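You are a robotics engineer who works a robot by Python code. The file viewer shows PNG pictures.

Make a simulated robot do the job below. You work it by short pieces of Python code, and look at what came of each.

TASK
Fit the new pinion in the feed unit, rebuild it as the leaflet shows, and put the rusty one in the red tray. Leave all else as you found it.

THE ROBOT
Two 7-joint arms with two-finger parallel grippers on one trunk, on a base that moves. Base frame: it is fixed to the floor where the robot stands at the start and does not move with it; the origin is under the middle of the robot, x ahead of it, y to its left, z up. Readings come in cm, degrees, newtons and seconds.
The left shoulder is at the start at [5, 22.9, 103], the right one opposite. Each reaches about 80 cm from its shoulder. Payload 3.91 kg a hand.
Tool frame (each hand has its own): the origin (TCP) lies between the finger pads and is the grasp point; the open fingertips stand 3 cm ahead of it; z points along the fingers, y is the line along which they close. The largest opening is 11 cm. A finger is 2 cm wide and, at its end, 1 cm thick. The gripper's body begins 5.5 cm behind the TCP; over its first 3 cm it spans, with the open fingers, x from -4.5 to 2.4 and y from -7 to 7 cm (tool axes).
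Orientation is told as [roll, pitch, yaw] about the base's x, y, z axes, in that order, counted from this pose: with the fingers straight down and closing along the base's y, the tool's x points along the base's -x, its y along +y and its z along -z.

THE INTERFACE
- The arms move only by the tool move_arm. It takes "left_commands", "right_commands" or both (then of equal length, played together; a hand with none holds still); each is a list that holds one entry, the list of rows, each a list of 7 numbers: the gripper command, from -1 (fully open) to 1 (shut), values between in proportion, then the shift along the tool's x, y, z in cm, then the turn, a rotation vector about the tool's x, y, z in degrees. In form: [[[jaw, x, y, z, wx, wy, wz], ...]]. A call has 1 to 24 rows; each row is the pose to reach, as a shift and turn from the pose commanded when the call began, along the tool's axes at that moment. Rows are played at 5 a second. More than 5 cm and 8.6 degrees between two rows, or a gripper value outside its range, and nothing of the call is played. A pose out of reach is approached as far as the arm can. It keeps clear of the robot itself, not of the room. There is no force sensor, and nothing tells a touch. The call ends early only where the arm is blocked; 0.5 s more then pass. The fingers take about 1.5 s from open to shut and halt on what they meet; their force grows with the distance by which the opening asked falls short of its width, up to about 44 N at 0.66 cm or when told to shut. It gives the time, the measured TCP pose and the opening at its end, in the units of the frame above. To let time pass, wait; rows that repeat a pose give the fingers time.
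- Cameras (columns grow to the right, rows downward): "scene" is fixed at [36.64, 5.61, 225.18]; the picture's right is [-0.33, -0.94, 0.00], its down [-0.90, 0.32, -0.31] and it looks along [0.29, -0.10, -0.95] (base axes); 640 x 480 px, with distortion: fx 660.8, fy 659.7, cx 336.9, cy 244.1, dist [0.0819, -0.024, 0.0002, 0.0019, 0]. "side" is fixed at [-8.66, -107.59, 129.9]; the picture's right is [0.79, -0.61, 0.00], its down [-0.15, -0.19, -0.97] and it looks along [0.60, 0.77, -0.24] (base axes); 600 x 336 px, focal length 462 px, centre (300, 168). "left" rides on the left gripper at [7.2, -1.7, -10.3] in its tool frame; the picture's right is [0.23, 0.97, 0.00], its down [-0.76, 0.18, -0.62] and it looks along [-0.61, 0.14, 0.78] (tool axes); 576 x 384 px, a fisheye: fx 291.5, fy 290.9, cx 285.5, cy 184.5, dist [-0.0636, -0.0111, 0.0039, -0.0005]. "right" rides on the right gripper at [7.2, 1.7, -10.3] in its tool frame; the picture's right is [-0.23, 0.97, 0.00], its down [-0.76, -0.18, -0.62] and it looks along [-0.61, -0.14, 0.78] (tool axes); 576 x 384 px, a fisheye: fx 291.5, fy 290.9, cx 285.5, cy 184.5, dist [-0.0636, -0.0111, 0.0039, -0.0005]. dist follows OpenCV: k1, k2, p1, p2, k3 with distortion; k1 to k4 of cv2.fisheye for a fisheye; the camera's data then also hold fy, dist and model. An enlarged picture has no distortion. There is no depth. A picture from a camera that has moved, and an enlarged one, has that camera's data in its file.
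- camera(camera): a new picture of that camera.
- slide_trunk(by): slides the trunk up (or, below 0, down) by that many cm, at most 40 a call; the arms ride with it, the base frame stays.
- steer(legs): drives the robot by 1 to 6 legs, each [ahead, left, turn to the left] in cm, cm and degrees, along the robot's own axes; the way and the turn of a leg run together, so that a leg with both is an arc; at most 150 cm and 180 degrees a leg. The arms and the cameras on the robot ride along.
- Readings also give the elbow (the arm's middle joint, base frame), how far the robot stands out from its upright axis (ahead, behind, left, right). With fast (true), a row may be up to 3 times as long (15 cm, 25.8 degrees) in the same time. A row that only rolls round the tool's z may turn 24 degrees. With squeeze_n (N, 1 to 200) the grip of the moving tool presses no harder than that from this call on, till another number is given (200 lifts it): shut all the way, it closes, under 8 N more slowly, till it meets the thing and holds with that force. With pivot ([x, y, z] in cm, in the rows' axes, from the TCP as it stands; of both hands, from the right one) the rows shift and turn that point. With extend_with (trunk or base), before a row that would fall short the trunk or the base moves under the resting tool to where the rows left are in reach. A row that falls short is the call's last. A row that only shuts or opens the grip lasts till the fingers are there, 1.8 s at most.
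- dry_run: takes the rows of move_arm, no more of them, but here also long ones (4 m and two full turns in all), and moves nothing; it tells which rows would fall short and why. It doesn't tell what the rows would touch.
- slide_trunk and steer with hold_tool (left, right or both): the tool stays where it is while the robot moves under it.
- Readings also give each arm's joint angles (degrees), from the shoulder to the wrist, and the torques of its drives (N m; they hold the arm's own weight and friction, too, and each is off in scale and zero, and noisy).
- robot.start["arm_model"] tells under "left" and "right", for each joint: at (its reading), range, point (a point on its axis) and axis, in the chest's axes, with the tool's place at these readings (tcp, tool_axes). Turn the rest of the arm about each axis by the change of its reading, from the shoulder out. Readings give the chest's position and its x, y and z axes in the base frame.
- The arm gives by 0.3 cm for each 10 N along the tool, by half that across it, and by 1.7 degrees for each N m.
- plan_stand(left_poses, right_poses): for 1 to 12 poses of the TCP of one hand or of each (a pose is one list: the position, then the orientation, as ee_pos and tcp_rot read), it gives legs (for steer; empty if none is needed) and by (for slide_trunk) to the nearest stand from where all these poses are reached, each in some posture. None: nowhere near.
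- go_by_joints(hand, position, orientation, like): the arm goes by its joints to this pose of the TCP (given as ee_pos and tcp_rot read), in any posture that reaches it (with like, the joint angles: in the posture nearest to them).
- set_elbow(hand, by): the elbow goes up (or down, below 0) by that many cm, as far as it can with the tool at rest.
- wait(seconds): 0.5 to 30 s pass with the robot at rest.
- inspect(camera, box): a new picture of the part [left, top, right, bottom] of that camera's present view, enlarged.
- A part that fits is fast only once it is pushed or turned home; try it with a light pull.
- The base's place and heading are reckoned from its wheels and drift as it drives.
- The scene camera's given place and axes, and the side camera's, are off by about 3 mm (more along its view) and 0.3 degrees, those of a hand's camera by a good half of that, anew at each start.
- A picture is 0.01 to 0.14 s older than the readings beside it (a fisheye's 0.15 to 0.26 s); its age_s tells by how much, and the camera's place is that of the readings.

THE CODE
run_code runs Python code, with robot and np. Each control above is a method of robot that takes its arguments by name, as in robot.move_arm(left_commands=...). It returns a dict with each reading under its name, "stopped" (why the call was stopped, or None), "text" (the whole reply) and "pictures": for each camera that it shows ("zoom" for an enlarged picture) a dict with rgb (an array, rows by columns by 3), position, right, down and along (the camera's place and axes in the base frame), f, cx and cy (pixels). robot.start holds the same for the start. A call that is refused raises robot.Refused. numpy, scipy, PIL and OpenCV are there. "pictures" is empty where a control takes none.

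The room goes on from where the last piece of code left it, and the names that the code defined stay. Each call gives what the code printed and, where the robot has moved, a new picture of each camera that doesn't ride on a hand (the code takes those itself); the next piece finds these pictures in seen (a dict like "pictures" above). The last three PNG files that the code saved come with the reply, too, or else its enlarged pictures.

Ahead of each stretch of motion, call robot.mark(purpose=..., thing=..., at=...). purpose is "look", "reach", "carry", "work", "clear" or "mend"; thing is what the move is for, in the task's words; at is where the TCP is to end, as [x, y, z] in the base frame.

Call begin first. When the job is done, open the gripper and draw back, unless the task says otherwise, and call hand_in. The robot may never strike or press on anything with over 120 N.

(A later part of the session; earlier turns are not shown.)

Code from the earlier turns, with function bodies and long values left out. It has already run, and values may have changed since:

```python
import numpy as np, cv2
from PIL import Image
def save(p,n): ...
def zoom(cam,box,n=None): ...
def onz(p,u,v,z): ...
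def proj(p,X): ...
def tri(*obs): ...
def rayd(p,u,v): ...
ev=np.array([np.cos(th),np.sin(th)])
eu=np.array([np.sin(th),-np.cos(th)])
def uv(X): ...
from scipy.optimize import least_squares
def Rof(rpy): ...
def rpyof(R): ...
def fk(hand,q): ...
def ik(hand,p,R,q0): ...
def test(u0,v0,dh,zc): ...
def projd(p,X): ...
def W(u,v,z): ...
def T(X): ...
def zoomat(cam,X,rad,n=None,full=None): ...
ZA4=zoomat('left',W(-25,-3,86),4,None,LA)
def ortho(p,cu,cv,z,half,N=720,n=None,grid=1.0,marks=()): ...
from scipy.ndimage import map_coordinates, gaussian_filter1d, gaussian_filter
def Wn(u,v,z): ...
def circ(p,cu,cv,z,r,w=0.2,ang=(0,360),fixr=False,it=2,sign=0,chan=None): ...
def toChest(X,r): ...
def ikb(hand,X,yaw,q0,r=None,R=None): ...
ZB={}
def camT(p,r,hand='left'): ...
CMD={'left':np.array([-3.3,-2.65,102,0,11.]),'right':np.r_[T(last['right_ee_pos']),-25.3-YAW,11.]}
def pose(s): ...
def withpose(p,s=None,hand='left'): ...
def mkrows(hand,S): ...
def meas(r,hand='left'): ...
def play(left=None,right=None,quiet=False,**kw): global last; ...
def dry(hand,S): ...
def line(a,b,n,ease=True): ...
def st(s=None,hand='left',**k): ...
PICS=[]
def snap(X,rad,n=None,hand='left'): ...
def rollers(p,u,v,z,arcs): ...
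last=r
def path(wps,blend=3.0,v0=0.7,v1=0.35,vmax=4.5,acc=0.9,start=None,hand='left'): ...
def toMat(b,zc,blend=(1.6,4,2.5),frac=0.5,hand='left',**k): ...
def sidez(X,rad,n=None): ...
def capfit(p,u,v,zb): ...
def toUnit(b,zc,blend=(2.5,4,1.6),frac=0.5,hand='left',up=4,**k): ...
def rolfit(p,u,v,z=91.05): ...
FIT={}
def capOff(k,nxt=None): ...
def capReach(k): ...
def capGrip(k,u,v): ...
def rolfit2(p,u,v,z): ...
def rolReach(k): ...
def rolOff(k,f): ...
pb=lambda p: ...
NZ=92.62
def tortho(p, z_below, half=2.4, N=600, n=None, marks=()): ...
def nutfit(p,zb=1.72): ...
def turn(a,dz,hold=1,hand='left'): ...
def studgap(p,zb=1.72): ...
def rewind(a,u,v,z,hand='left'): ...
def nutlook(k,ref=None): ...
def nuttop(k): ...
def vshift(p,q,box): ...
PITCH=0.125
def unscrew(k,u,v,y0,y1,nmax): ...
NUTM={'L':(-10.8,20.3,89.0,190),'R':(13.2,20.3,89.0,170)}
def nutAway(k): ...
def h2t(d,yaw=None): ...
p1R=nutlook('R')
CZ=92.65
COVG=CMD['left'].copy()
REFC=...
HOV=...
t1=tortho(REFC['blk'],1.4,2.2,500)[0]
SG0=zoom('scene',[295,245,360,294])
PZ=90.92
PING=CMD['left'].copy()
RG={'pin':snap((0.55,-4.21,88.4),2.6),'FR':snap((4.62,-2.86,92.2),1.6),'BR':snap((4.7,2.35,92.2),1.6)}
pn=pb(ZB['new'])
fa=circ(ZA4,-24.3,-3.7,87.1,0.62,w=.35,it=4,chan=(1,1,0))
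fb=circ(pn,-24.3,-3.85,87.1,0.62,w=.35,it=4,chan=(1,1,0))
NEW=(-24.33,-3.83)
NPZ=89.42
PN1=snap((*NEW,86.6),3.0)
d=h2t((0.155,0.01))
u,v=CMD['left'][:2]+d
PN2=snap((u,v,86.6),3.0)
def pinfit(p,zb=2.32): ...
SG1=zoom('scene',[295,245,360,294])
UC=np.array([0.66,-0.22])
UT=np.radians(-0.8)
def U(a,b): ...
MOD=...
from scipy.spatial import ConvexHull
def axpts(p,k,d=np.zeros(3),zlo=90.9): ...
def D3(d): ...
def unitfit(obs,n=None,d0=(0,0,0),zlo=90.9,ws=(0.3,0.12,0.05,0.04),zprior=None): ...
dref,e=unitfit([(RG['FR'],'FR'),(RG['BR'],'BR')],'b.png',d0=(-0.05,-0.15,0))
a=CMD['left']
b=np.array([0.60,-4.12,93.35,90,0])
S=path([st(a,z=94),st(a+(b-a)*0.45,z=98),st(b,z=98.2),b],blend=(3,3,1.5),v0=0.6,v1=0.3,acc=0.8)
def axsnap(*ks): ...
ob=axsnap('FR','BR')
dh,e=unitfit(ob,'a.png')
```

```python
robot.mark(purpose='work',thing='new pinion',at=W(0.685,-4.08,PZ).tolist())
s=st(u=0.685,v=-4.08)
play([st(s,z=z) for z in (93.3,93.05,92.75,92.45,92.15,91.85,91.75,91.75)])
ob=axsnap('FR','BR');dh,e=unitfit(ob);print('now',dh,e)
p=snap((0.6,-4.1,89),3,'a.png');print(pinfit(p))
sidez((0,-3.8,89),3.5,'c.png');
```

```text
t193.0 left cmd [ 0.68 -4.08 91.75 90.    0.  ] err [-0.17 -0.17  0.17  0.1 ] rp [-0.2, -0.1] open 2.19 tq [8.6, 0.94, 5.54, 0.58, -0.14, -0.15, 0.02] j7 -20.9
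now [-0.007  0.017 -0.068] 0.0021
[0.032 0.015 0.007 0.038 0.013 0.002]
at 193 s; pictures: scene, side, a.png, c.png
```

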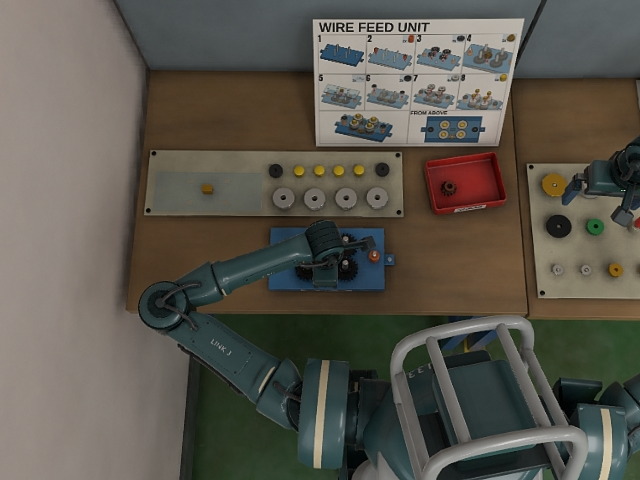

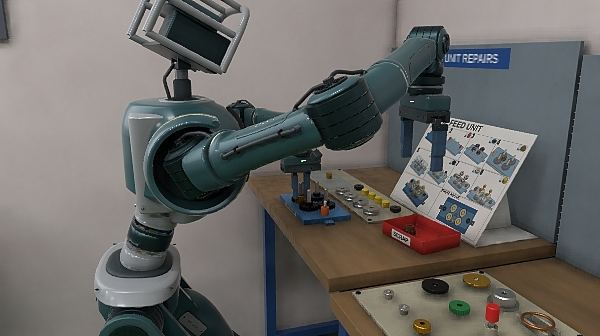

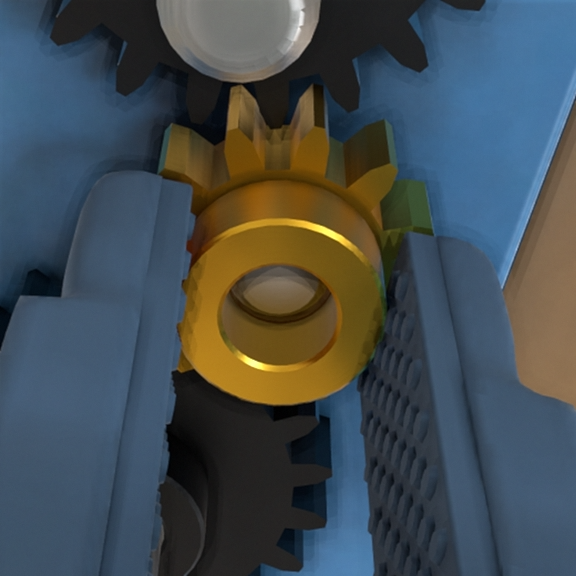

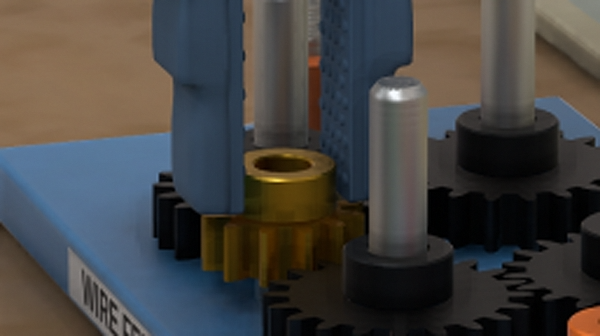

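```python
s=st(u=0.65,v=-4.06)
play([st(s,z=z) for z in (91.4,91.05,90.75,90.5,90.45,90.45)])
ob=axsnap('FR','BR');dh,e=unitfit(ob);print('now',dh,e,'TCP in unit frame',CMD['left'][:3]-dh,'ref',PING[:3]-dref)
p=snap((0.6,-4.1,88.4),2.6);print(pinfit(p))
Image.fromarray(np.hstack([tortho(RG['pin'],2.32,2.4,550)[0],tortho(p,2.32,2.4,550)[0]])).save('a.png')
sidez((0,-3.8,88.5),3.,'c.png');
```

```text
t194.3 left cmd [ 0.65 -4.06 90.45 90.    0.  ] err [-0.03 -0.    0.59  0.1 ] rp [-0.2, -0.2] open 2.19 tq [6.84, -0.5, 3.64, 0.07, -0.29, -1.04, 0.02] j7 -20.9
now [ 0.1    0.058 -0.164] 0.0086 TCP in unit frame [ 0.55  -4.118 90.614] ref [ 0.619 -4.063 90.972]
[0.013 0.006 0.002 0.039 0.013 0.001]
at 194 s; pictures: scene, side, a.png, c.png
```

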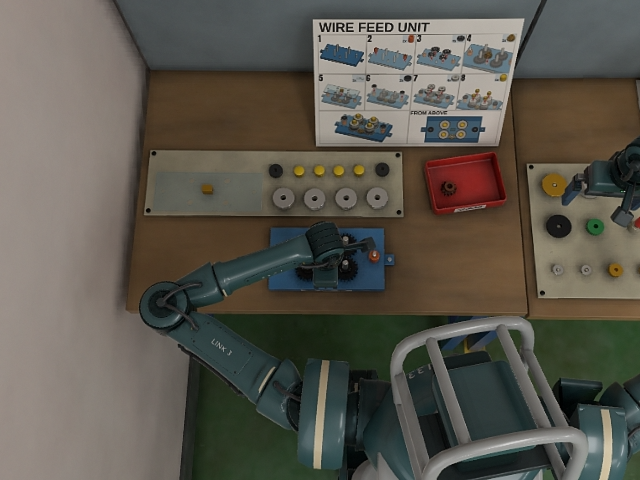

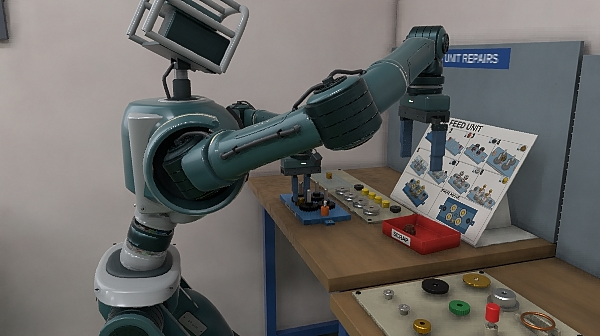

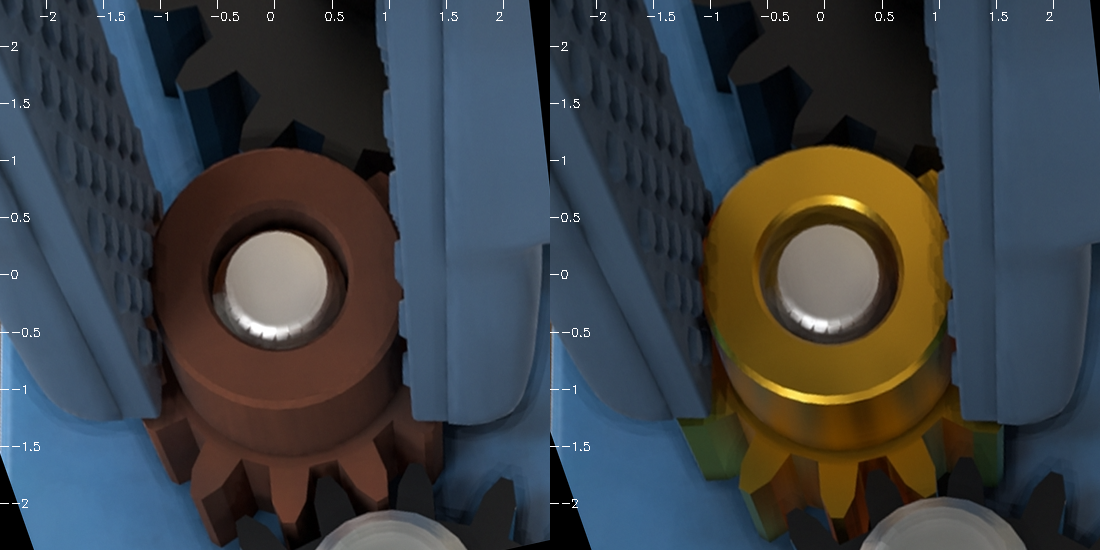

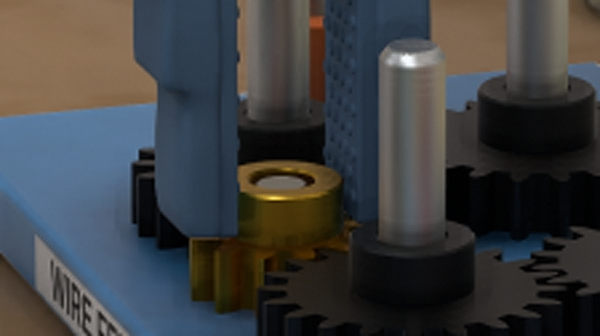

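```python
robot.mark(purpose='clear',thing='new pinion',at=W(0.65,-4.06,96).tolist())
play([st(z=90.92),st(z=90.92,w=3.4)])
a=CMD['left'];b=np.array([-26,15.7,89.62,90,3.0])
S=path([st(a,z=97),st(a+(b-a)*0.5,z=97),st(b,dz=3.8),b],blend=(1.4,4,2.2),v0=0.9,v1=0.3,acc=1.0)
print(len(S),np.array(S)[:,:3].round(1).tolist())
robot.mark(purpose='reach',thing='clear cover',at=W(*b[:3]).tolist())
play(S+[S[-1]]*2)
pc3=snap((-26,15.7,87.7),2.5)
Image.fromarray(np.hstack([t1,tortho(pc3,1.4,2.2,500)[0]])).save('a.png')
SG2=zoom('scene',[295,245,360,294])
Image.fromarray(np.hstack([ortho(SG0,0.17,-3.0,87.7,3,N=550,grid=.5),ortho(SG2,0.17,-3.0,87.7,3,N=550,grid=.5)])).save('b.png')
sidez((0,-3.8,88),3.5,'c.png');
```

```text
t195.0 left cmd [ 0.65 -4.06 90.92 90.    3.4 ] err [0.17 0.09 0.1  0.1 ] rp [-0.2, -0.2] open 3.4 tq [9.41, 0.74, 5.47, 0.53, 0.0, -0.04, 0.0] j7 -20.7
15 [[0.6, -4.1, 92.2], [0.6, -4.1, 94.4], [-0.1, -3.5, 97.0], [-3.3, -1.2, 97.0], [-6.7, 1.4, 97.0], [-10.1, 3.9, 97.0], [-13.4, 6.4, 96.7], [-16.7, 8.8, 95.9], [-19.7, 11.0, 95.1], [-22.2, 12.9, 94.4], [-24.3, 14.4, 93.9], [-25.7, 15.5, 92.8], [-26.0, 15.7, 91.2], [-26.0, 15.7, 90.2], [-26.0, 15.7, 89.6]]
t198.5 left cmd [-26.    15.7   89.62  90.     3.  ] err [-0.09  0.04  0.16  0.  ] rp [-0.1, 0.0] open 3.06 tq [13.06, 1.71, 5.28, 0.91, -0.04, 0.01, 0.07] j7 -88.5
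at 199 s; pictures: scene, side, a.png, b.png, c.png
```

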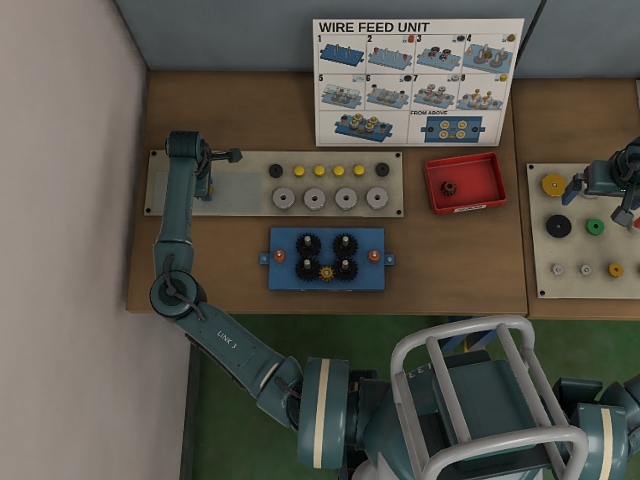

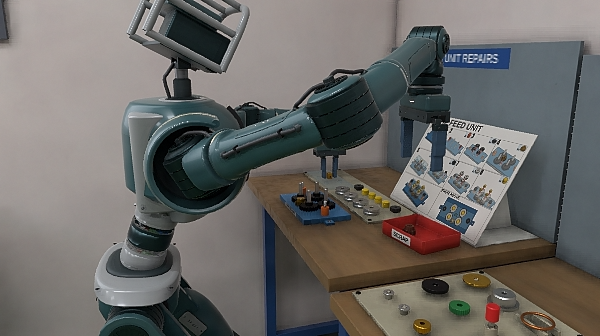

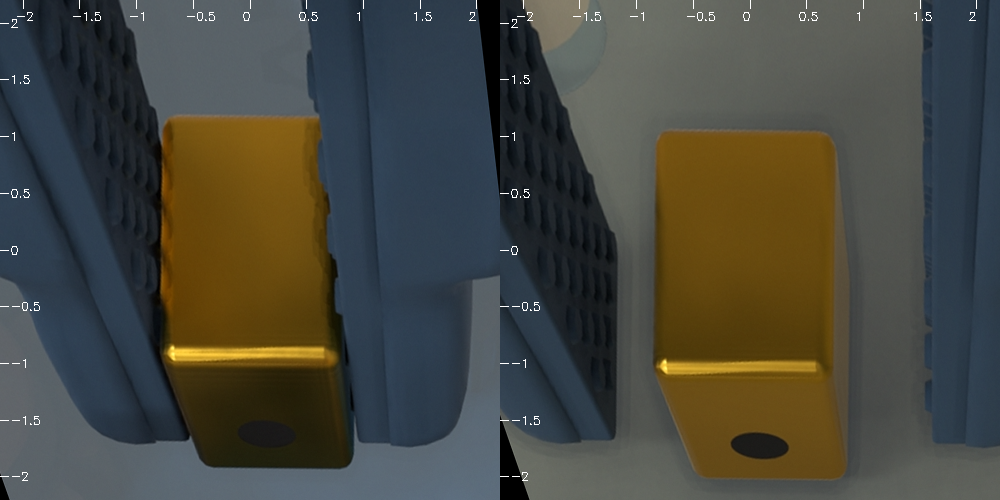

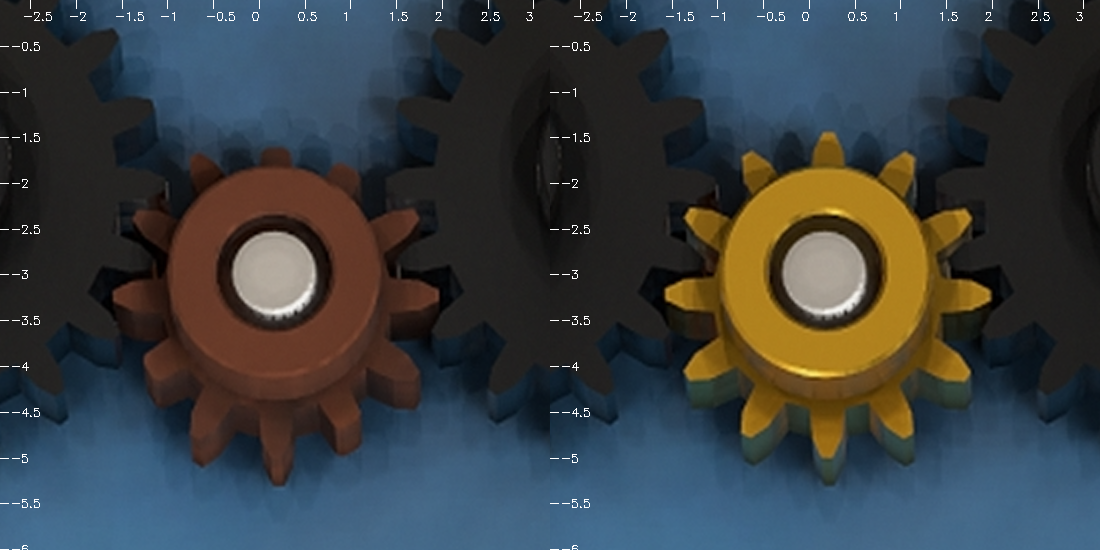

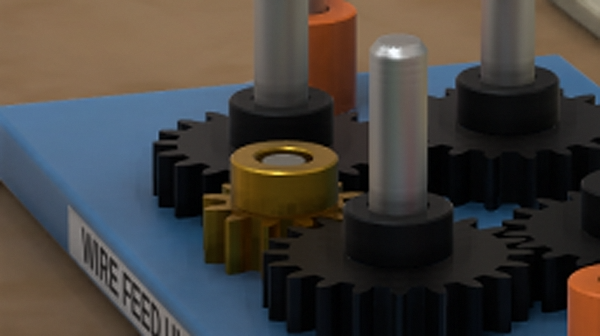

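```python
d=h2t((-0.06,-0.04));u,v=CMD['left'][:2]+d
robot.mark(purpose='work',thing='clear cover',at=W(u,v,89.52).tolist())
play([st(u=u,v=v,z=89.52),st(u=u,v=v,z=89.52,w=0)])
dcov,e=unitfit([(REFC['FR'],'FR'),(REFC['BR'],'BR')],d0=(-0.1,-0.04,-0.1));print('ref',dcov,e,'TCP in unit',COVG[:3]-dcov)
a=CMD['left'];b=np.array([0.66,-0.22,96.6,90,0])
S=path([st(a,z=93.5),st(a+(b-a)*0.42,z=97.6),st(a+(b-a)*0.94,z=97.7),b],blend=(2.5,4,1.2),v0=0.6,v1=0.35,acc=0.7,vmax=4)
print(len(S),np.array(S)[:,:3].round(1).tolist())
robot.mark(purpose='carry',thing='clear cover',at=W(0.66,-0.22,CZ).tolist())
play(S+[S[-1]]*3)
H2={'wide':snap((4.5,-0.22,93),7.5),'FR':snap((4.62,-2.86,92.6),2.5),'BR':snap((4.7,2.35,92.6),2.5),'st':snap((10.88,-0.4,92),2.5),'blk':snap((0.66,-0.22,95),2.5)}
Image.fromarray(np.hstack([t1,tortho(H2['blk'],1.4,2.2,500)[0]])).save('a.png')
Image.fromarray(np.vstack([np.hstack([ortho(H2[k],*MOD[m],92.6,1.3,N=360,grid=.5,marks=[(*MOD[m],r_)]) for k,m,r_ in (('FR','FR',.775),('BR','BR',.775),('st','sR',.5))]),
  np.hstack([ortho(H2[k],*MOD[m],z,1.3,N=360,grid=.5,marks=[(*MOD[m],r_)]) for k,m,r_,z in (('FR','FR',.45,92.22),('BR','BR',.45,92.22),('st','sR',.28,90.58))])])).save('b.png')
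sidez((0,0,91),8,'c.png');
```

```text
t199.4 left cmd [-25.96  15.64  89.52  90.     0.  ] err [ 0.01 -0.08 -0.04  0.  ] rp [-0.1, 0.0] open 1.55 tq [13.08, 1.56, 5.47, 0.87, -0.02, -0.09, 0.01] j7 -88.3
ref [-0.1   -0.072 -0.089] 0.0034 TCP in unit [ 0.67  -0.188 92.739]
15 [[-26.0, 15.6, 90.5], [-25.9, 15.6, 92.1], [-24.7, 14.9, 93.9], [-22.3, 13.4, 94.8], [-19.3, 11.7, 95.9], [-16.0, 9.7, 97.0], [-12.8, 7.8, 97.6], [-9.8, 6.0, 97.6], [-7.3, 4.5, 97.7], [-5.0, 3.2, 97.7], [-3.1, 2.0, 97.7], [-1.6, 1.1, 97.7], [-0.5, 0.5, 97.3], [0.3, 0.0, 96.9], [0.7, -0.2, 96.6]]
t203.1 left cmd [ 0.66 -0.22 96.6  90.    0.  ] err [-0.01  0.05 -0.05  0.  ] rp [0.0, 0.0] open 1.55 tq [10.81, 0.27, 6.38, -0.31, -0.02, -0.06, -0.03] j7 -25.8
at 203 s; pictures: scene, side, a.png, b.png, c.png
```

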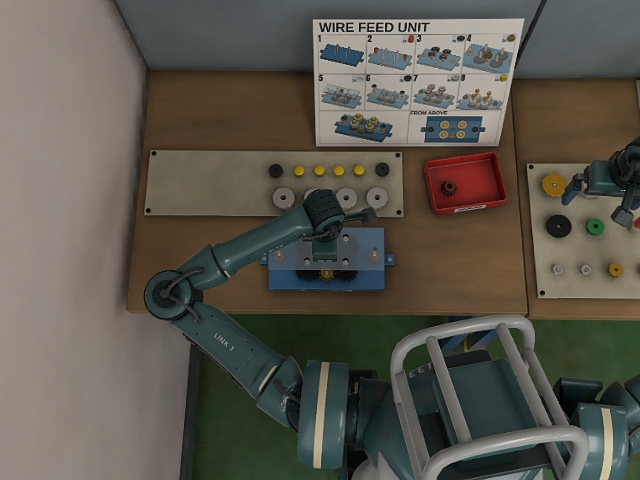

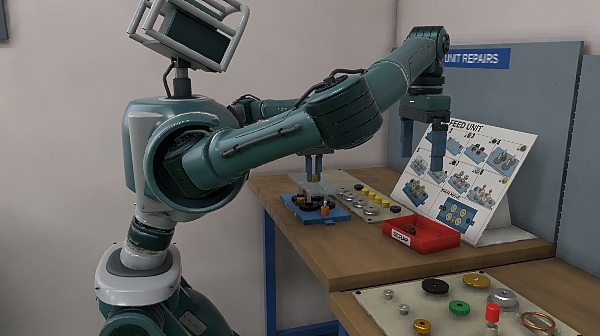

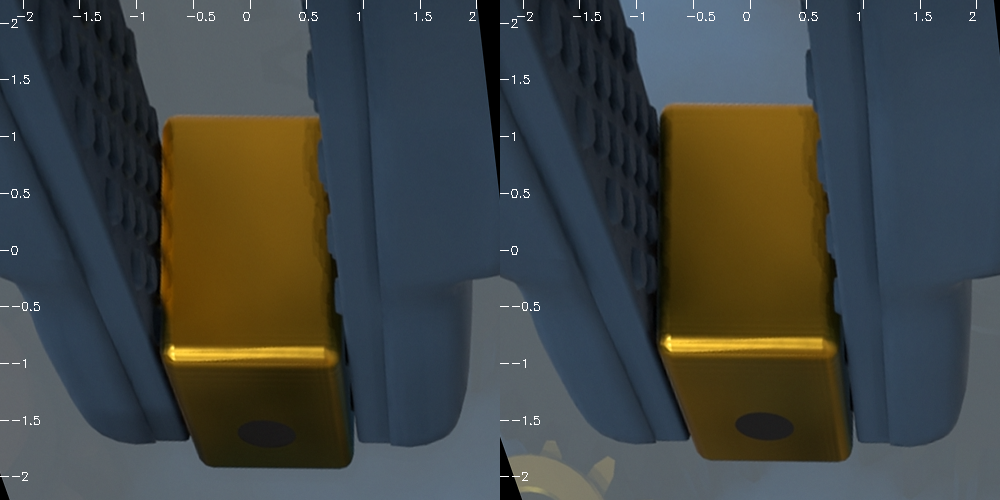

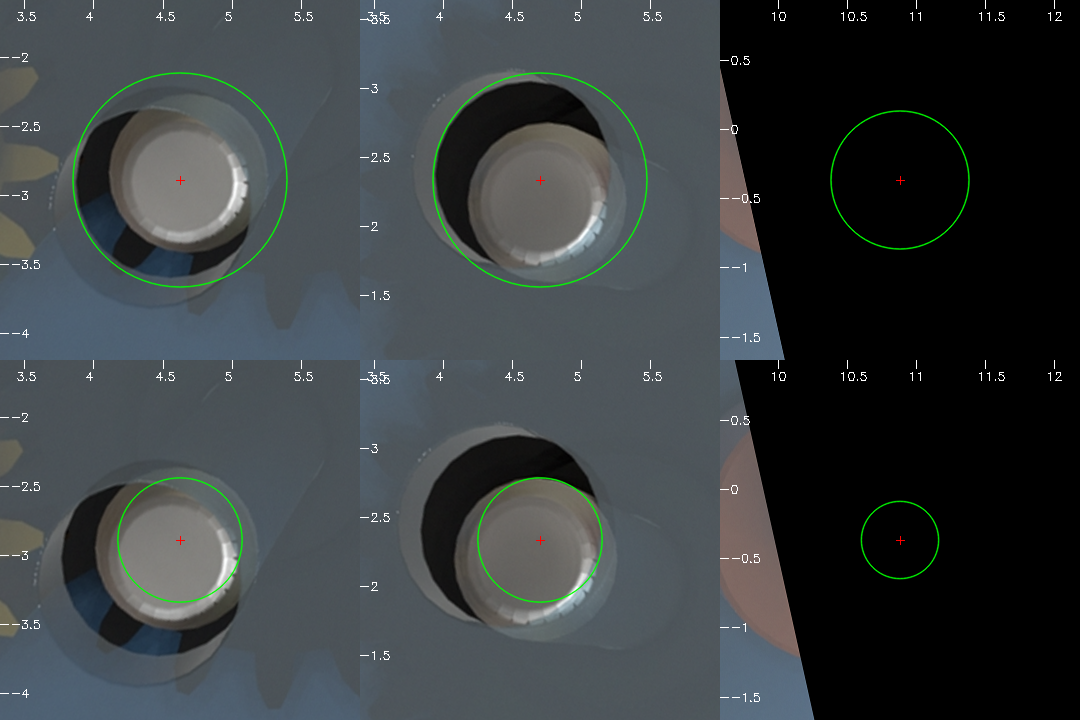

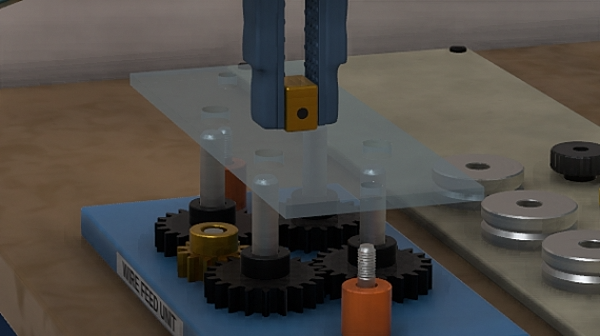

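```python
res={}
for nm,Hh,zc in (('after lift',HOV,92.9-0.0),('now',H2,92.68)):
    for k in ('FR','BR'):
        u,v=MOD[k];p=Hh[k]
        ax=circ(p,u-0.05,v-0.15,92.22,0.45,w=.12,it=3)
        res[nm,k]=ax
        print(nm,k,'axle top',ax)
a=ortho(HOV['wide'],5.5,-0.25,93.5,7,N=600,grid=1);b=ortho(H2['wide'],5.6,-0.21,93.28,7,N=600,grid=1)
Image.fromarray(np.hstack([a,b])).save('a.png')
def edge(p,z,us,v0,w=.3):
    vs=v0+np.linspace(-w,w,61);o=[]
    for u in us:
        m=projd(p,Wn(np.full(61,u),vs,z))-.5
        pr=np.stack([map_coordinates(p['rgb'][...,c].astype(float),[m[:,1],m[:,0]],order=1) for c in range(3)],-1)
        o.append(vs[np.linalg.norm(gaussian_filter1d(pr,2,axis=0,order=1),axis=1)[3:-3].argmax()+3])
    s=least_squares(lambda x:x[0]+x[1]*us-o,[v0,0],loss='cauchy',f_scale=.02);return round(s.x[0],3),round(np.degrees(s.x[1]),2),round(np.median(abs(s.fun)),3)
us=np.linspace(-1,11,60)
for nm,p,z,v in (('lift',HOV['wide'],93.5,-0.26),('now',H2['wide'],93.28,-0.22)):
    print(nm,'cover back',edge(p,z,us,v+4.62,.2),'cover front',edge(p,z,us,v-4.62,.2),'base back',edge(p,86.5,us,v+6.8,.35),'base front',edge(p,86.5,us,v-7.0,.35))
```

```text
after lift FR axle top [ 4.439 -3.062  0.428  0.017]
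after lift BR axle top [4.549 2.314 0.461 0.006]
now FR axle top [ 4.529 -3.063  0.42   0.019]
now BR axle top [4.622 2.203 0.453 0.005]
lift cover back (np.float64(4.347), np.float64(-0.64), np.float64(0.004)) cover front (np.float64(-4.85), np.float64(-0.53), np.float64(0.004)) base back (np.float64(6.736), np.float64(-0.61), np.float64(0.004)) base front (np.float64(-7.28), np.float64(-0.55), np.float64(0.006))
now cover back (np.float64(4.396), np.float64(-0.74), np.float64(0.004)) cover front (np.float64(-4.827), np.float64(-0.59), np.float64(0.004)) base back (np.float64(6.577), np.float64(-0.77), np.float64(0.005)) base front (np.float64(-7.283), np.float64(-0.68), np.float64(0.005))
at 203 s; pictures: a.png
```

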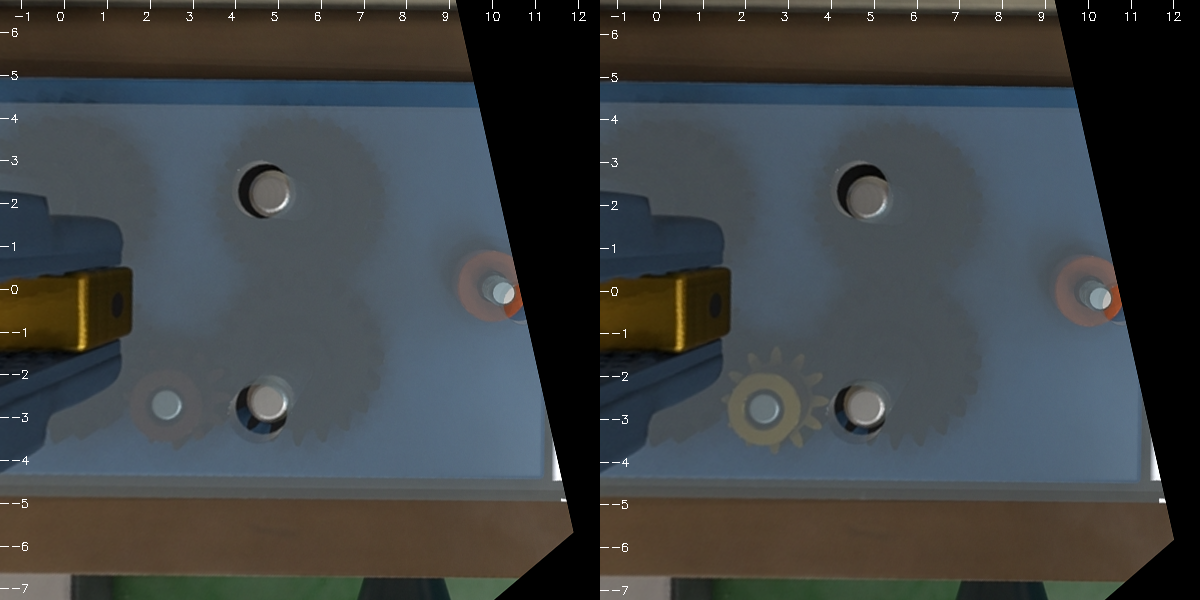

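```python
robot.mark(purpose='work',thing='clear cover',at=W(0.65,-0.35,92.5).tolist())
s=st(u=0.65,v=-0.35)
def zerr(): return meas(last)[2]-CMD['left'][2]
play([st(s,z=z) for z in (96.55,96.25,95.9,95.45,94.95,94.55,94.2,93.95)])
if zerr()<0.3:
    play([st(s,z=z) for z in (93.55,93.05,92.65,92.4,92.35)])
print(zerr())
p=snap((4.5,-0.22,90.5),7.5,'b.png');pbk=snap((0.66,-0.22,90.8),2.5)
Image.fromarray(np.hstack([tortho(H2['blk'],1.4,2.2,500)[0],tortho(pbk,1.4,2.2,500)[0]])).save('a.png')
sidez((4,0,89.5),6,'c.png');
```

```text
t205.1 left cmd [ 0.65 -0.35 93.95 90.    0.  ] err [-0.    0.01  0.15  0.  ] rp [-0.1, 0.0] open 1.55 tq [10.18, 0.26, 6.06, 0.05, -0.08, -0.1, -0.02] j7 -25.8
t206.2 left cmd [ 0.65 -0.35 92.35 90.    0.  ] err [-0.02 -0.04  0.31  0.  ] rp [-0.2, 0.0] open 1.55 tq [8.49, -0.19, 4.99, 0.17, 0.03, -0.19, 0.02] j7 -25.8
0.3100000000000023
at 206 s; pictures: scene, side, b.png, a.png, c.png
```

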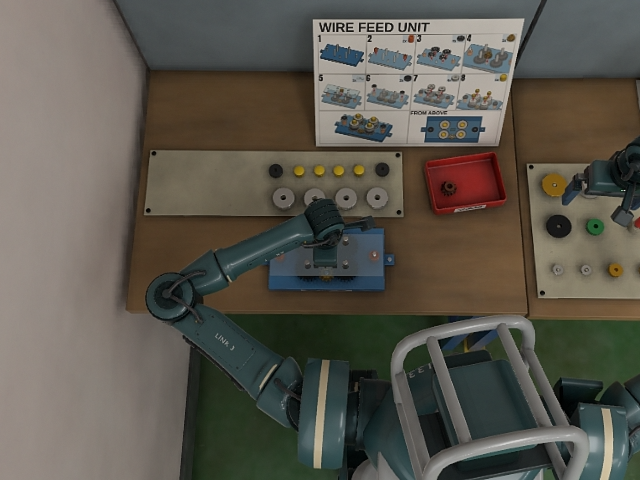

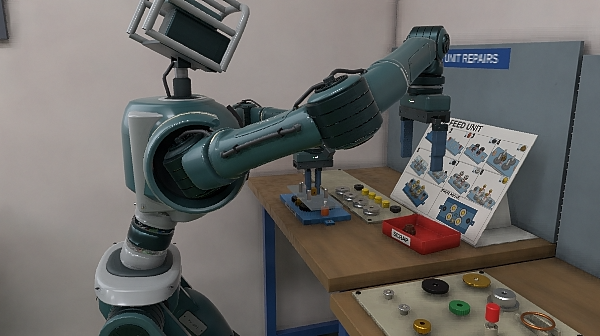

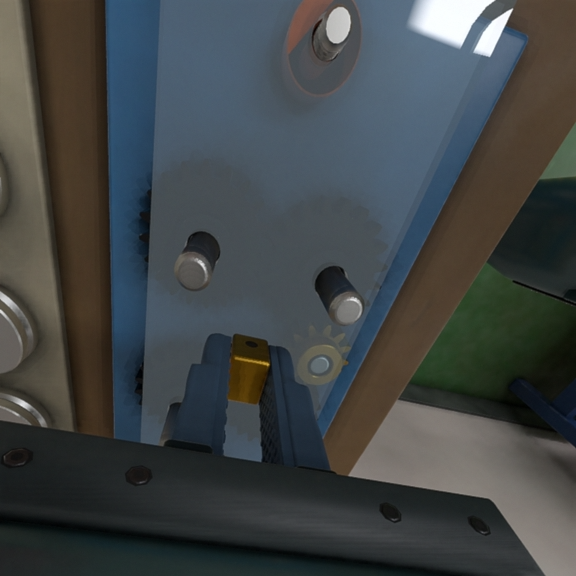

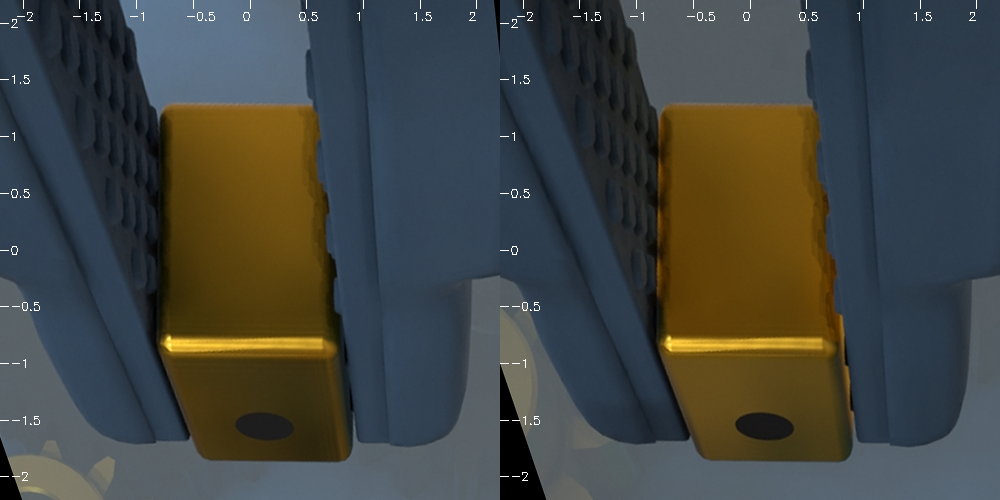

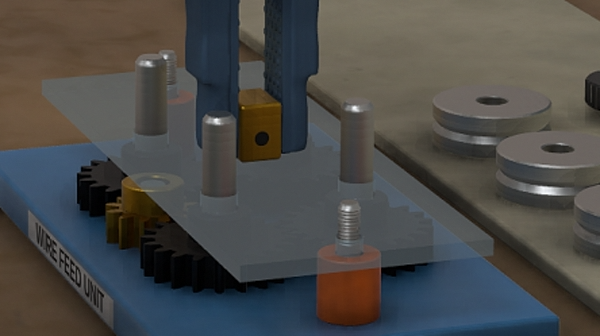

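```python
robot.mark(purpose='clear',thing='clear cover',at=W(0.65,-0.35,96).tolist())
play([st(z=92.62),st(z=92.62,w=2.8)])
def nutReach(k,zc=96.8):
    a=CMD['left'];b=np.r_[NUTM[k],4.3];m=a+(b-a)*0.5;m[4]=4.3
    S=path([st(a,z=zc),st(m,z=zc),st(b,dz=3.6),b],blend=(1.5,4,2.0),v0=0.9,v1=0.3,acc=1.0)
    print(len(S),dry('left',S))
    robot.mark(purpose='reach',thing='black nut',at=W(*b[:3]).tolist())
    play((S+[S[-1]]*2)[:24])
    p=snap((*NUTM[k][:2],87.1),2.8,'a.png');f=nutfit(p);print(f,'was',FIT['nutM'+k]);return f
f=nutReach('R')
sidez((10.2,0,89.5),3.2,'c.png');
```

```text
t206.8 left cmd [ 0.65 -0.35 92.62 90.    2.8 ] err [ 0.05 -0.17 -0.01  0.  ] rp [-0.1, 0.0] open 2.84 tq [9.45, 0.64, 5.82, 0.25, 0.03, 0.0, 0.0] j7 -25.6
18 every row is in reach
t210.9 left cmd [ 13.3   20.3   88.95 180.     4.3 ] err [ 0.    0.04  0.19 -0.1 ] rp [0.0, -0.1] open 4.28 tq [16.68, 0.57, 5.02, 0.67, -0.1, -0.12, 0.02] j7 42.0
[-0.019 -0.207  0.003 -0.022 -0.187  0.436  0.   ] was [-0.004  0.047  0.003 -0.011  0.046  0.441  0.   ]
at 211 s; pictures: scene, side, a.png, c.png
```

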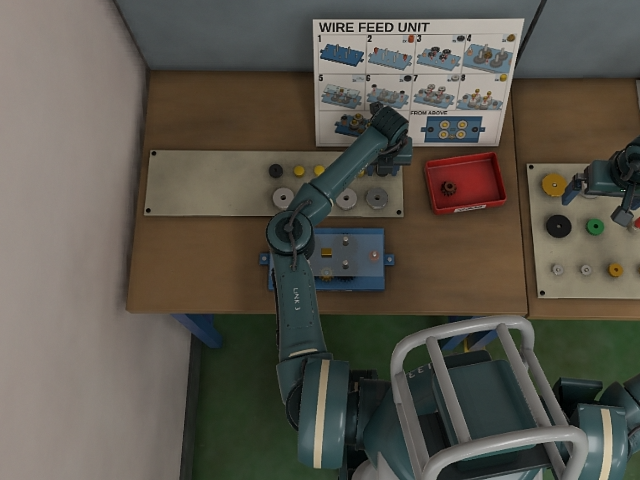

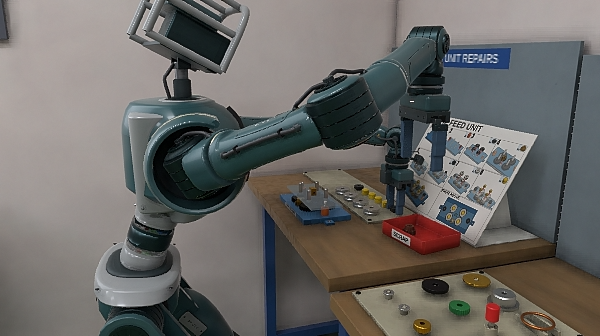

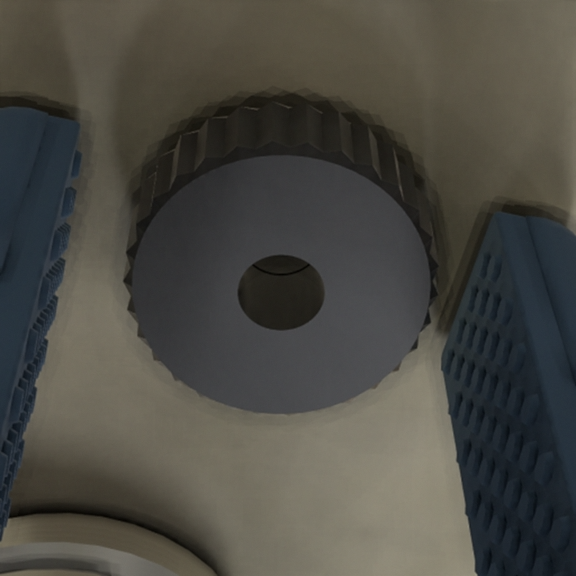

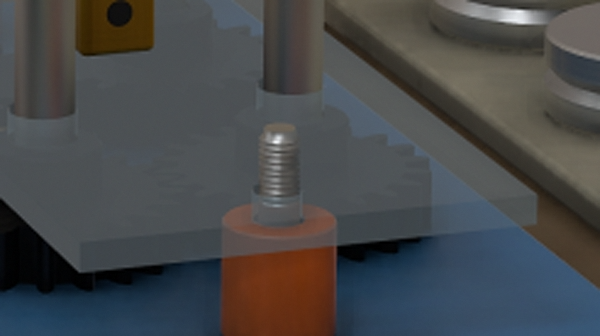

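```python
def nutoff(f):
    h=(f[4]-f[1]-0.013)*12/1.51   # how much lower than usual the nut hangs
    return np.array([(f[0]+f[3])/2-0.14*h-0.015,f[4]+0.6*h-0.012]),h
def nutBring(k,f):
    o,h=nutoff(f);u,v=CMD['left'][:2]+h2t(o);z=CMD['left'][2]-np.clip(h,-.12,.12);print(o,h)
    robot.mark(purpose='work',thing='black nut',at=W(u,v,z).tolist())
    play([st(u=u,v=v,z=z),st(u=u,v=v,z=z,w=0)])
    a=CMD['left'];b=np.r_[MOD['s'+k],94.35,a[3],0]
    S=path([st(a,z=92.5),st(a+(b-a)*0.5,z=95.8),st(b,z=96),b],blend=(2.2,4,1.2),v0=0.7,v1=0.3,acc=0.9)
    robot.mark(purpose='carry',thing='black nut',at=W(*MOD['s'+k],93.1).tolist())
    play(S+[S[-1]]*3)
    p=snap((*MOD['s'+k],92),3.2,'b.png');f=nutfit(p);print(f,nutoff(f));return f
f=nutBring('R',f)
save(robot.camera(camera='left')['pictures']['left'],'a.png')
sidez((10.2,0,90.3),3.2,'c.png');
```

```text
[-0.043 -0.166] 0.05594024877534289
t211.6 left cmd [ 13.34  20.47  88.89 180.     0.  ] err [-0.11  0.14 -0.03 -0.2 ] rp [0.0, -0.1] open 3.05 tq [17.16, -0.34, 4.96, 0.25, -0.03, 0.03, 0.02] j7 41.2
t214.7 left cmd [ 10.88  -0.36  94.35 180.     0.  ] err [-0.11 -0.26  0.14 -0.2 ] rp [0.0, -0.1] open 3.05 tq [12.46, 0.0, 5.97, -0.14, -0.05, -0.02, -0.01] j7 78.6
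[0.007 0.104 0.005 0.013 0.104 0.439 0.   ] (array([0.01 , 0.028]), np.float64(-0.10540929707551257))
at 215 s; pictures: scene, side, b.png, a.png, c.png
```

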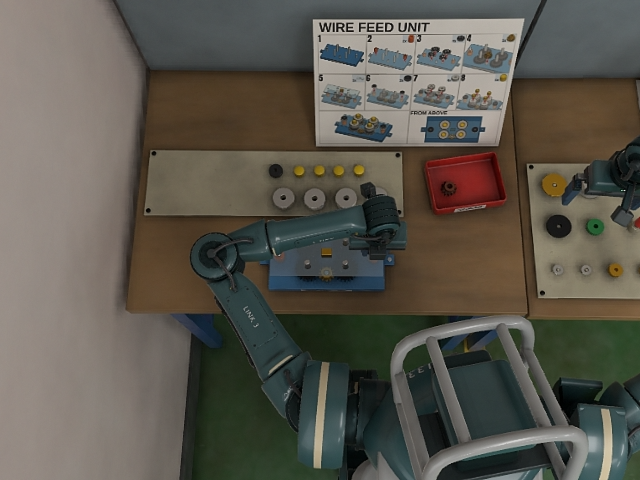

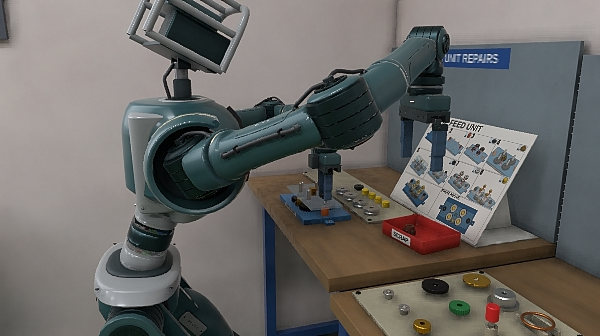

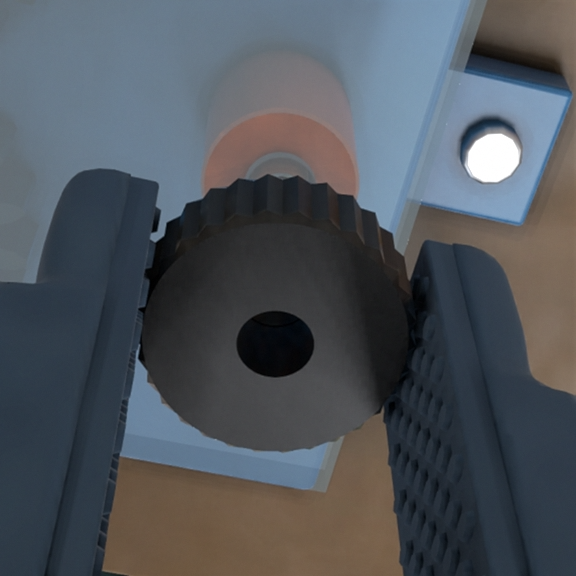

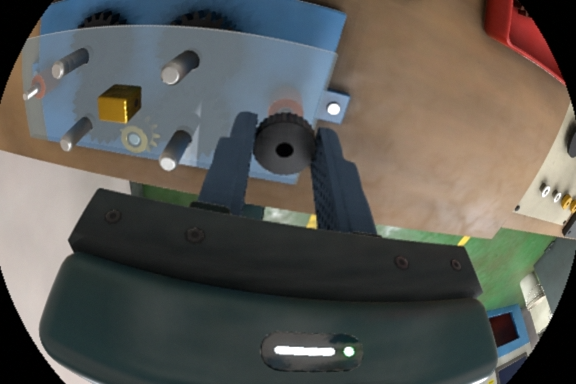

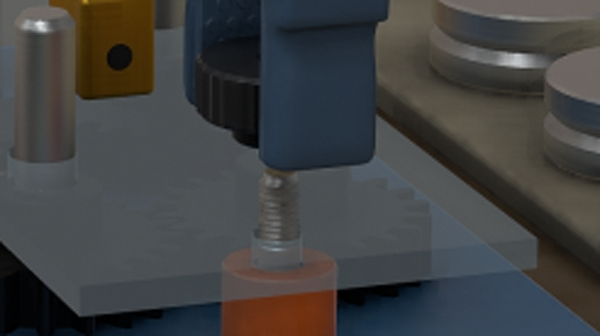

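```python
def err0(): return -(meas(last)-CMD['left'])[:3]*0.6
ob=axsnap('FR','BR','FL','BL')
d2,e=unitfit(ob[:2],d0=err0());print(d2,e)
d4,e=unitfit(ob,'a.png',d0=d2);print(d4,e)
p=PICS[-5]
print('spacer',circ(p,*(MOD['sR']+d4[:2]),88.65+d4[2],1.08,w=.15,ang=(20,160),it=3))
print('model stud',MOD['sR']+d4[:2])
# stud against the axles, in the picture taken when the cover was gripped
print('stud tip in ref picture',circ(REFC['wide'],*(MOD['sR']+dcov[:2]),90.58+dcov[2],0.3,w=.12,it=3)-np.r_[dcov[:2],0,0],MOD['sR'])
ortho(REFC['wide'],*(MOD['sR']+dcov[:2]),90.58+dcov[2],1.2,N=400,grid=.5,n='b.png',marks=[(*(MOD['sR']+dcov[:2]),.3)]);
```

```text
[ 0.075 -0.015 -0.08 ] 0.0047
[ 0.052 -0.065 -0.134] 0.0079
spacer [10.927 -0.443  1.061  0.002]
model stud [10.931 -0.428]
stud tip in ref picture [10.835 -0.34   0.298  0.002] [10.879 -0.363]
at 215 s; pictures: a.png, b.png
```

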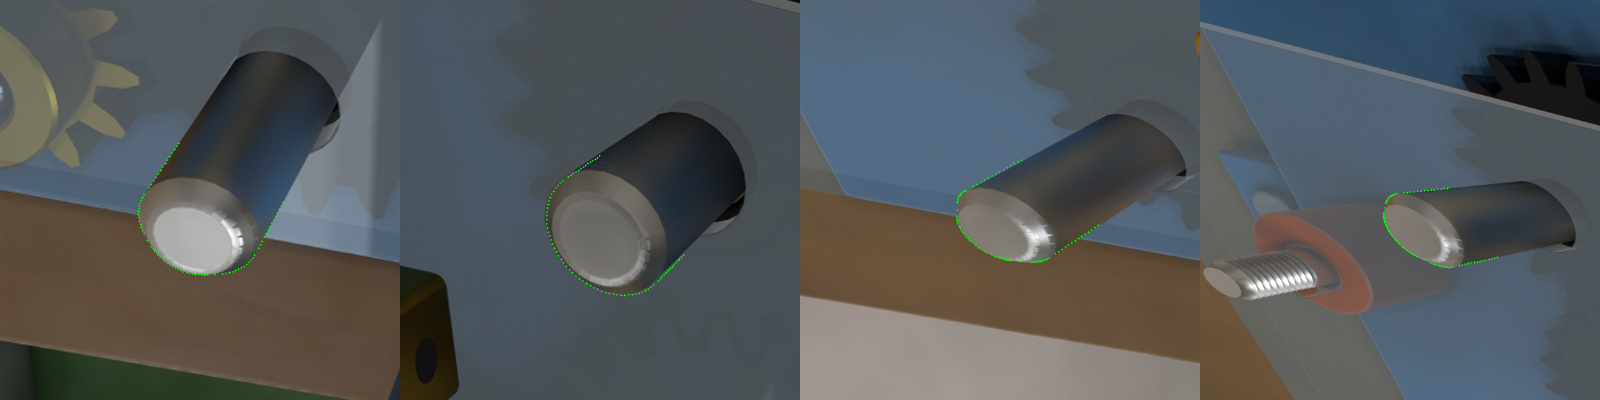

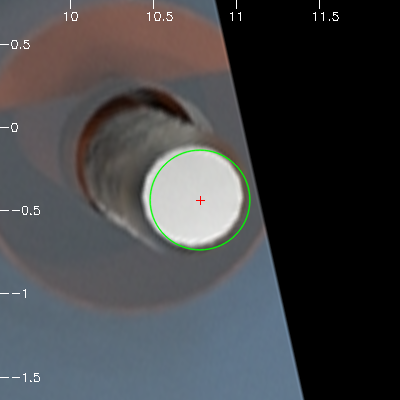

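```python
robot.mark(purpose='work',thing='right black nut',at=W(10.92,-0.35,92.6).tolist())
s=st(u=10.92,v=-0.35)
play([st(s,z=z) for z in (94.25,93.95,93.6,93.25,92.95,92.8,92.8)])
def nutstate(k,ref,n='a.png'):
    p=snap((*MOD['s'+k],CMD['left'][2]-1.9),2.8);f=nutfit(p);g=studgap(p)-0.23*(f[1]-0.02)
    print('  nut',f[:2],'stud depth %.3f'%g)
    Image.fromarray(np.hstack([tortho(ref,1.72,1.8,500)[0],tortho(p,1.72,1.8,500)[0]])).save(n);return p,g
pa,g=nutstate('R',p1R)
if zerr()<0.55:
    play(turn(-243,-243/360*PITCH,1))
    pb_,g=nutstate('R',pa)
sidez((10.2,0,89.5),3.2,'c.png');
```

```text
t216.2 left cmd [ 10.92  -0.35  92.8  180.     0.  ] err [-0.05 -0.12  0.29 -0.1 ] rp [0.0, -0.2] open 3.05 tq [10.85, 0.16, 5.12, -0.2, -0.57, -0.29, 0.06] j7 78.4
  nut [0.008 0.109] stud depth 0.799
t219.0 left cmd [ 10.92  -0.35  92.72 -63.     0.  ] err [-0.05 -0.02  0.27 -0.1 ] rp [-0.1, -0.2] open 3.05 tq [10.61, -0.03, 5.16, -0.61, -0.71, -0.28, 0.0] j7 -164.5
  nut [0.012 0.099] stud depth 0.712
at 219 s; pictures: scene, side, a.png, c.png
```

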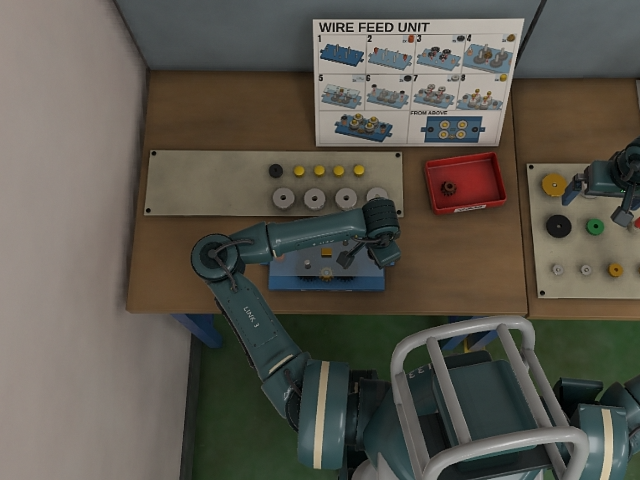

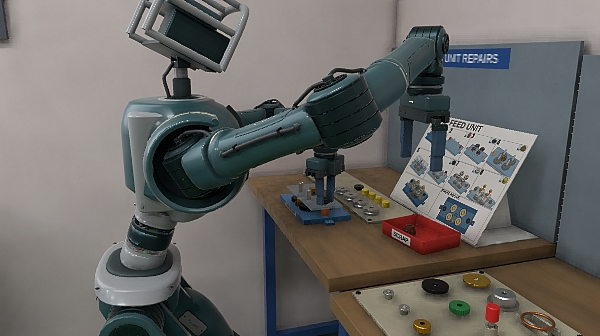

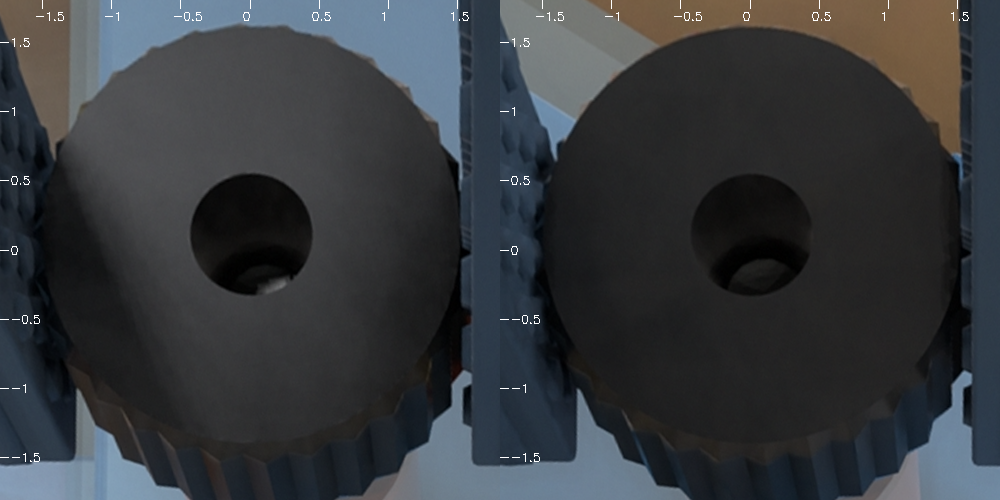

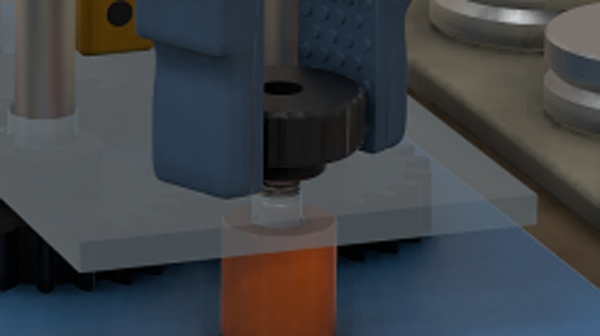

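```python
def screw(k,u,v,y0,y1,gap,n):
    for i in range(n):
        rewind(y1-CMD['left'][3],u,v,NZ+gap)
        pa,g0=nutstate(k,p1R)
        dz=(y1-y0)/360*PITCH
        play(turn(y0-y1,-dz-0.03,1));gap-=dz
        pb_,g=nutstate(k,pa);print('   expected depth %.3f'%(gap+0.31))
    return gap
gapR=screw('R',10.89,-0.38,-63,270,0.40,3)
sidez((10.2,0,89.5),3.2,'c.png');
```

```text
t223.5 left cmd [ 10.89  -0.38  93.02 270.     0.  ] err [ 0.05 -0.04  0.06  0.1 ] rp [0.2, 0.2] open 3.0 tq [11.84, 0.07, 6.16, -0.19, -0.06, -0.07, -0.03] j7 168.9
  nut [0.02  0.081] stud depth 0.699
t227.1 left cmd [ 10.89  -0.38  92.87 -63.     0.  ] err [-0.01 -0.05  0.08 -0.2 ] rp [0.1, 0.1] open 3.0 tq [11.75, 0.34, 6.1, 0.23, -0.07, 0.0, -0.03] j7 -164.5
  nut [0.024 0.076] stud depth 0.587
   expected depth 0.594
t231.9 left cmd [ 10.89  -0.38  92.9  270.     0.  ] err [ 0.   -0.03  0.03  0.1 ] rp [-0.1, 0.1] open 2.98 tq [11.84, 0.41, 6.08, 0.04, -0.31, -0.11, 0.02] j7 168.8
  nut [ 0.019 -0.01 ] stud depth 0.601
t235.5 left cmd [ 10.89  -0.38  92.76 -63.     0.  ] err [ 0.06 -0.04  0.25 -0.2 ] rp [-0.1, 0.0] open 2.98 tq [10.46, -0.03, 5.33, 0.14, -0.04, 0.01, -0.04] j7 -164.7
  nut [ 0.021 -0.013] stud depth 0.490
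   expected depth 0.479
t240.2 left cmd [ 10.89  -0.38  92.79 270.     0.  ] err [ 0.08 -0.12  0.08  0.3 ] rp [-0.2, 0.0] open 3.01 tq [11.65, 0.5, 5.96, 0.09, -0.15, -0.1, 0.04] j7 168.8
  nut [0.021 0.078] stud depth 0.480
t243.8 left cmd [ 10.89  -0.38  92.64 -63.     0.  ] err [-0.06 -0.05  0.12 -0.2 ] rp [-0.2, -0.1] open 3.01 tq [11.86, -0.17, 6.39, -0.59, -0.56, -0.09, -0.07] j7 -164.7
  nut [0.022 0.074] stud depth 0.366
   expected depth 0.363
at 244 s; pictures: scene, side, a.png, c.png
```

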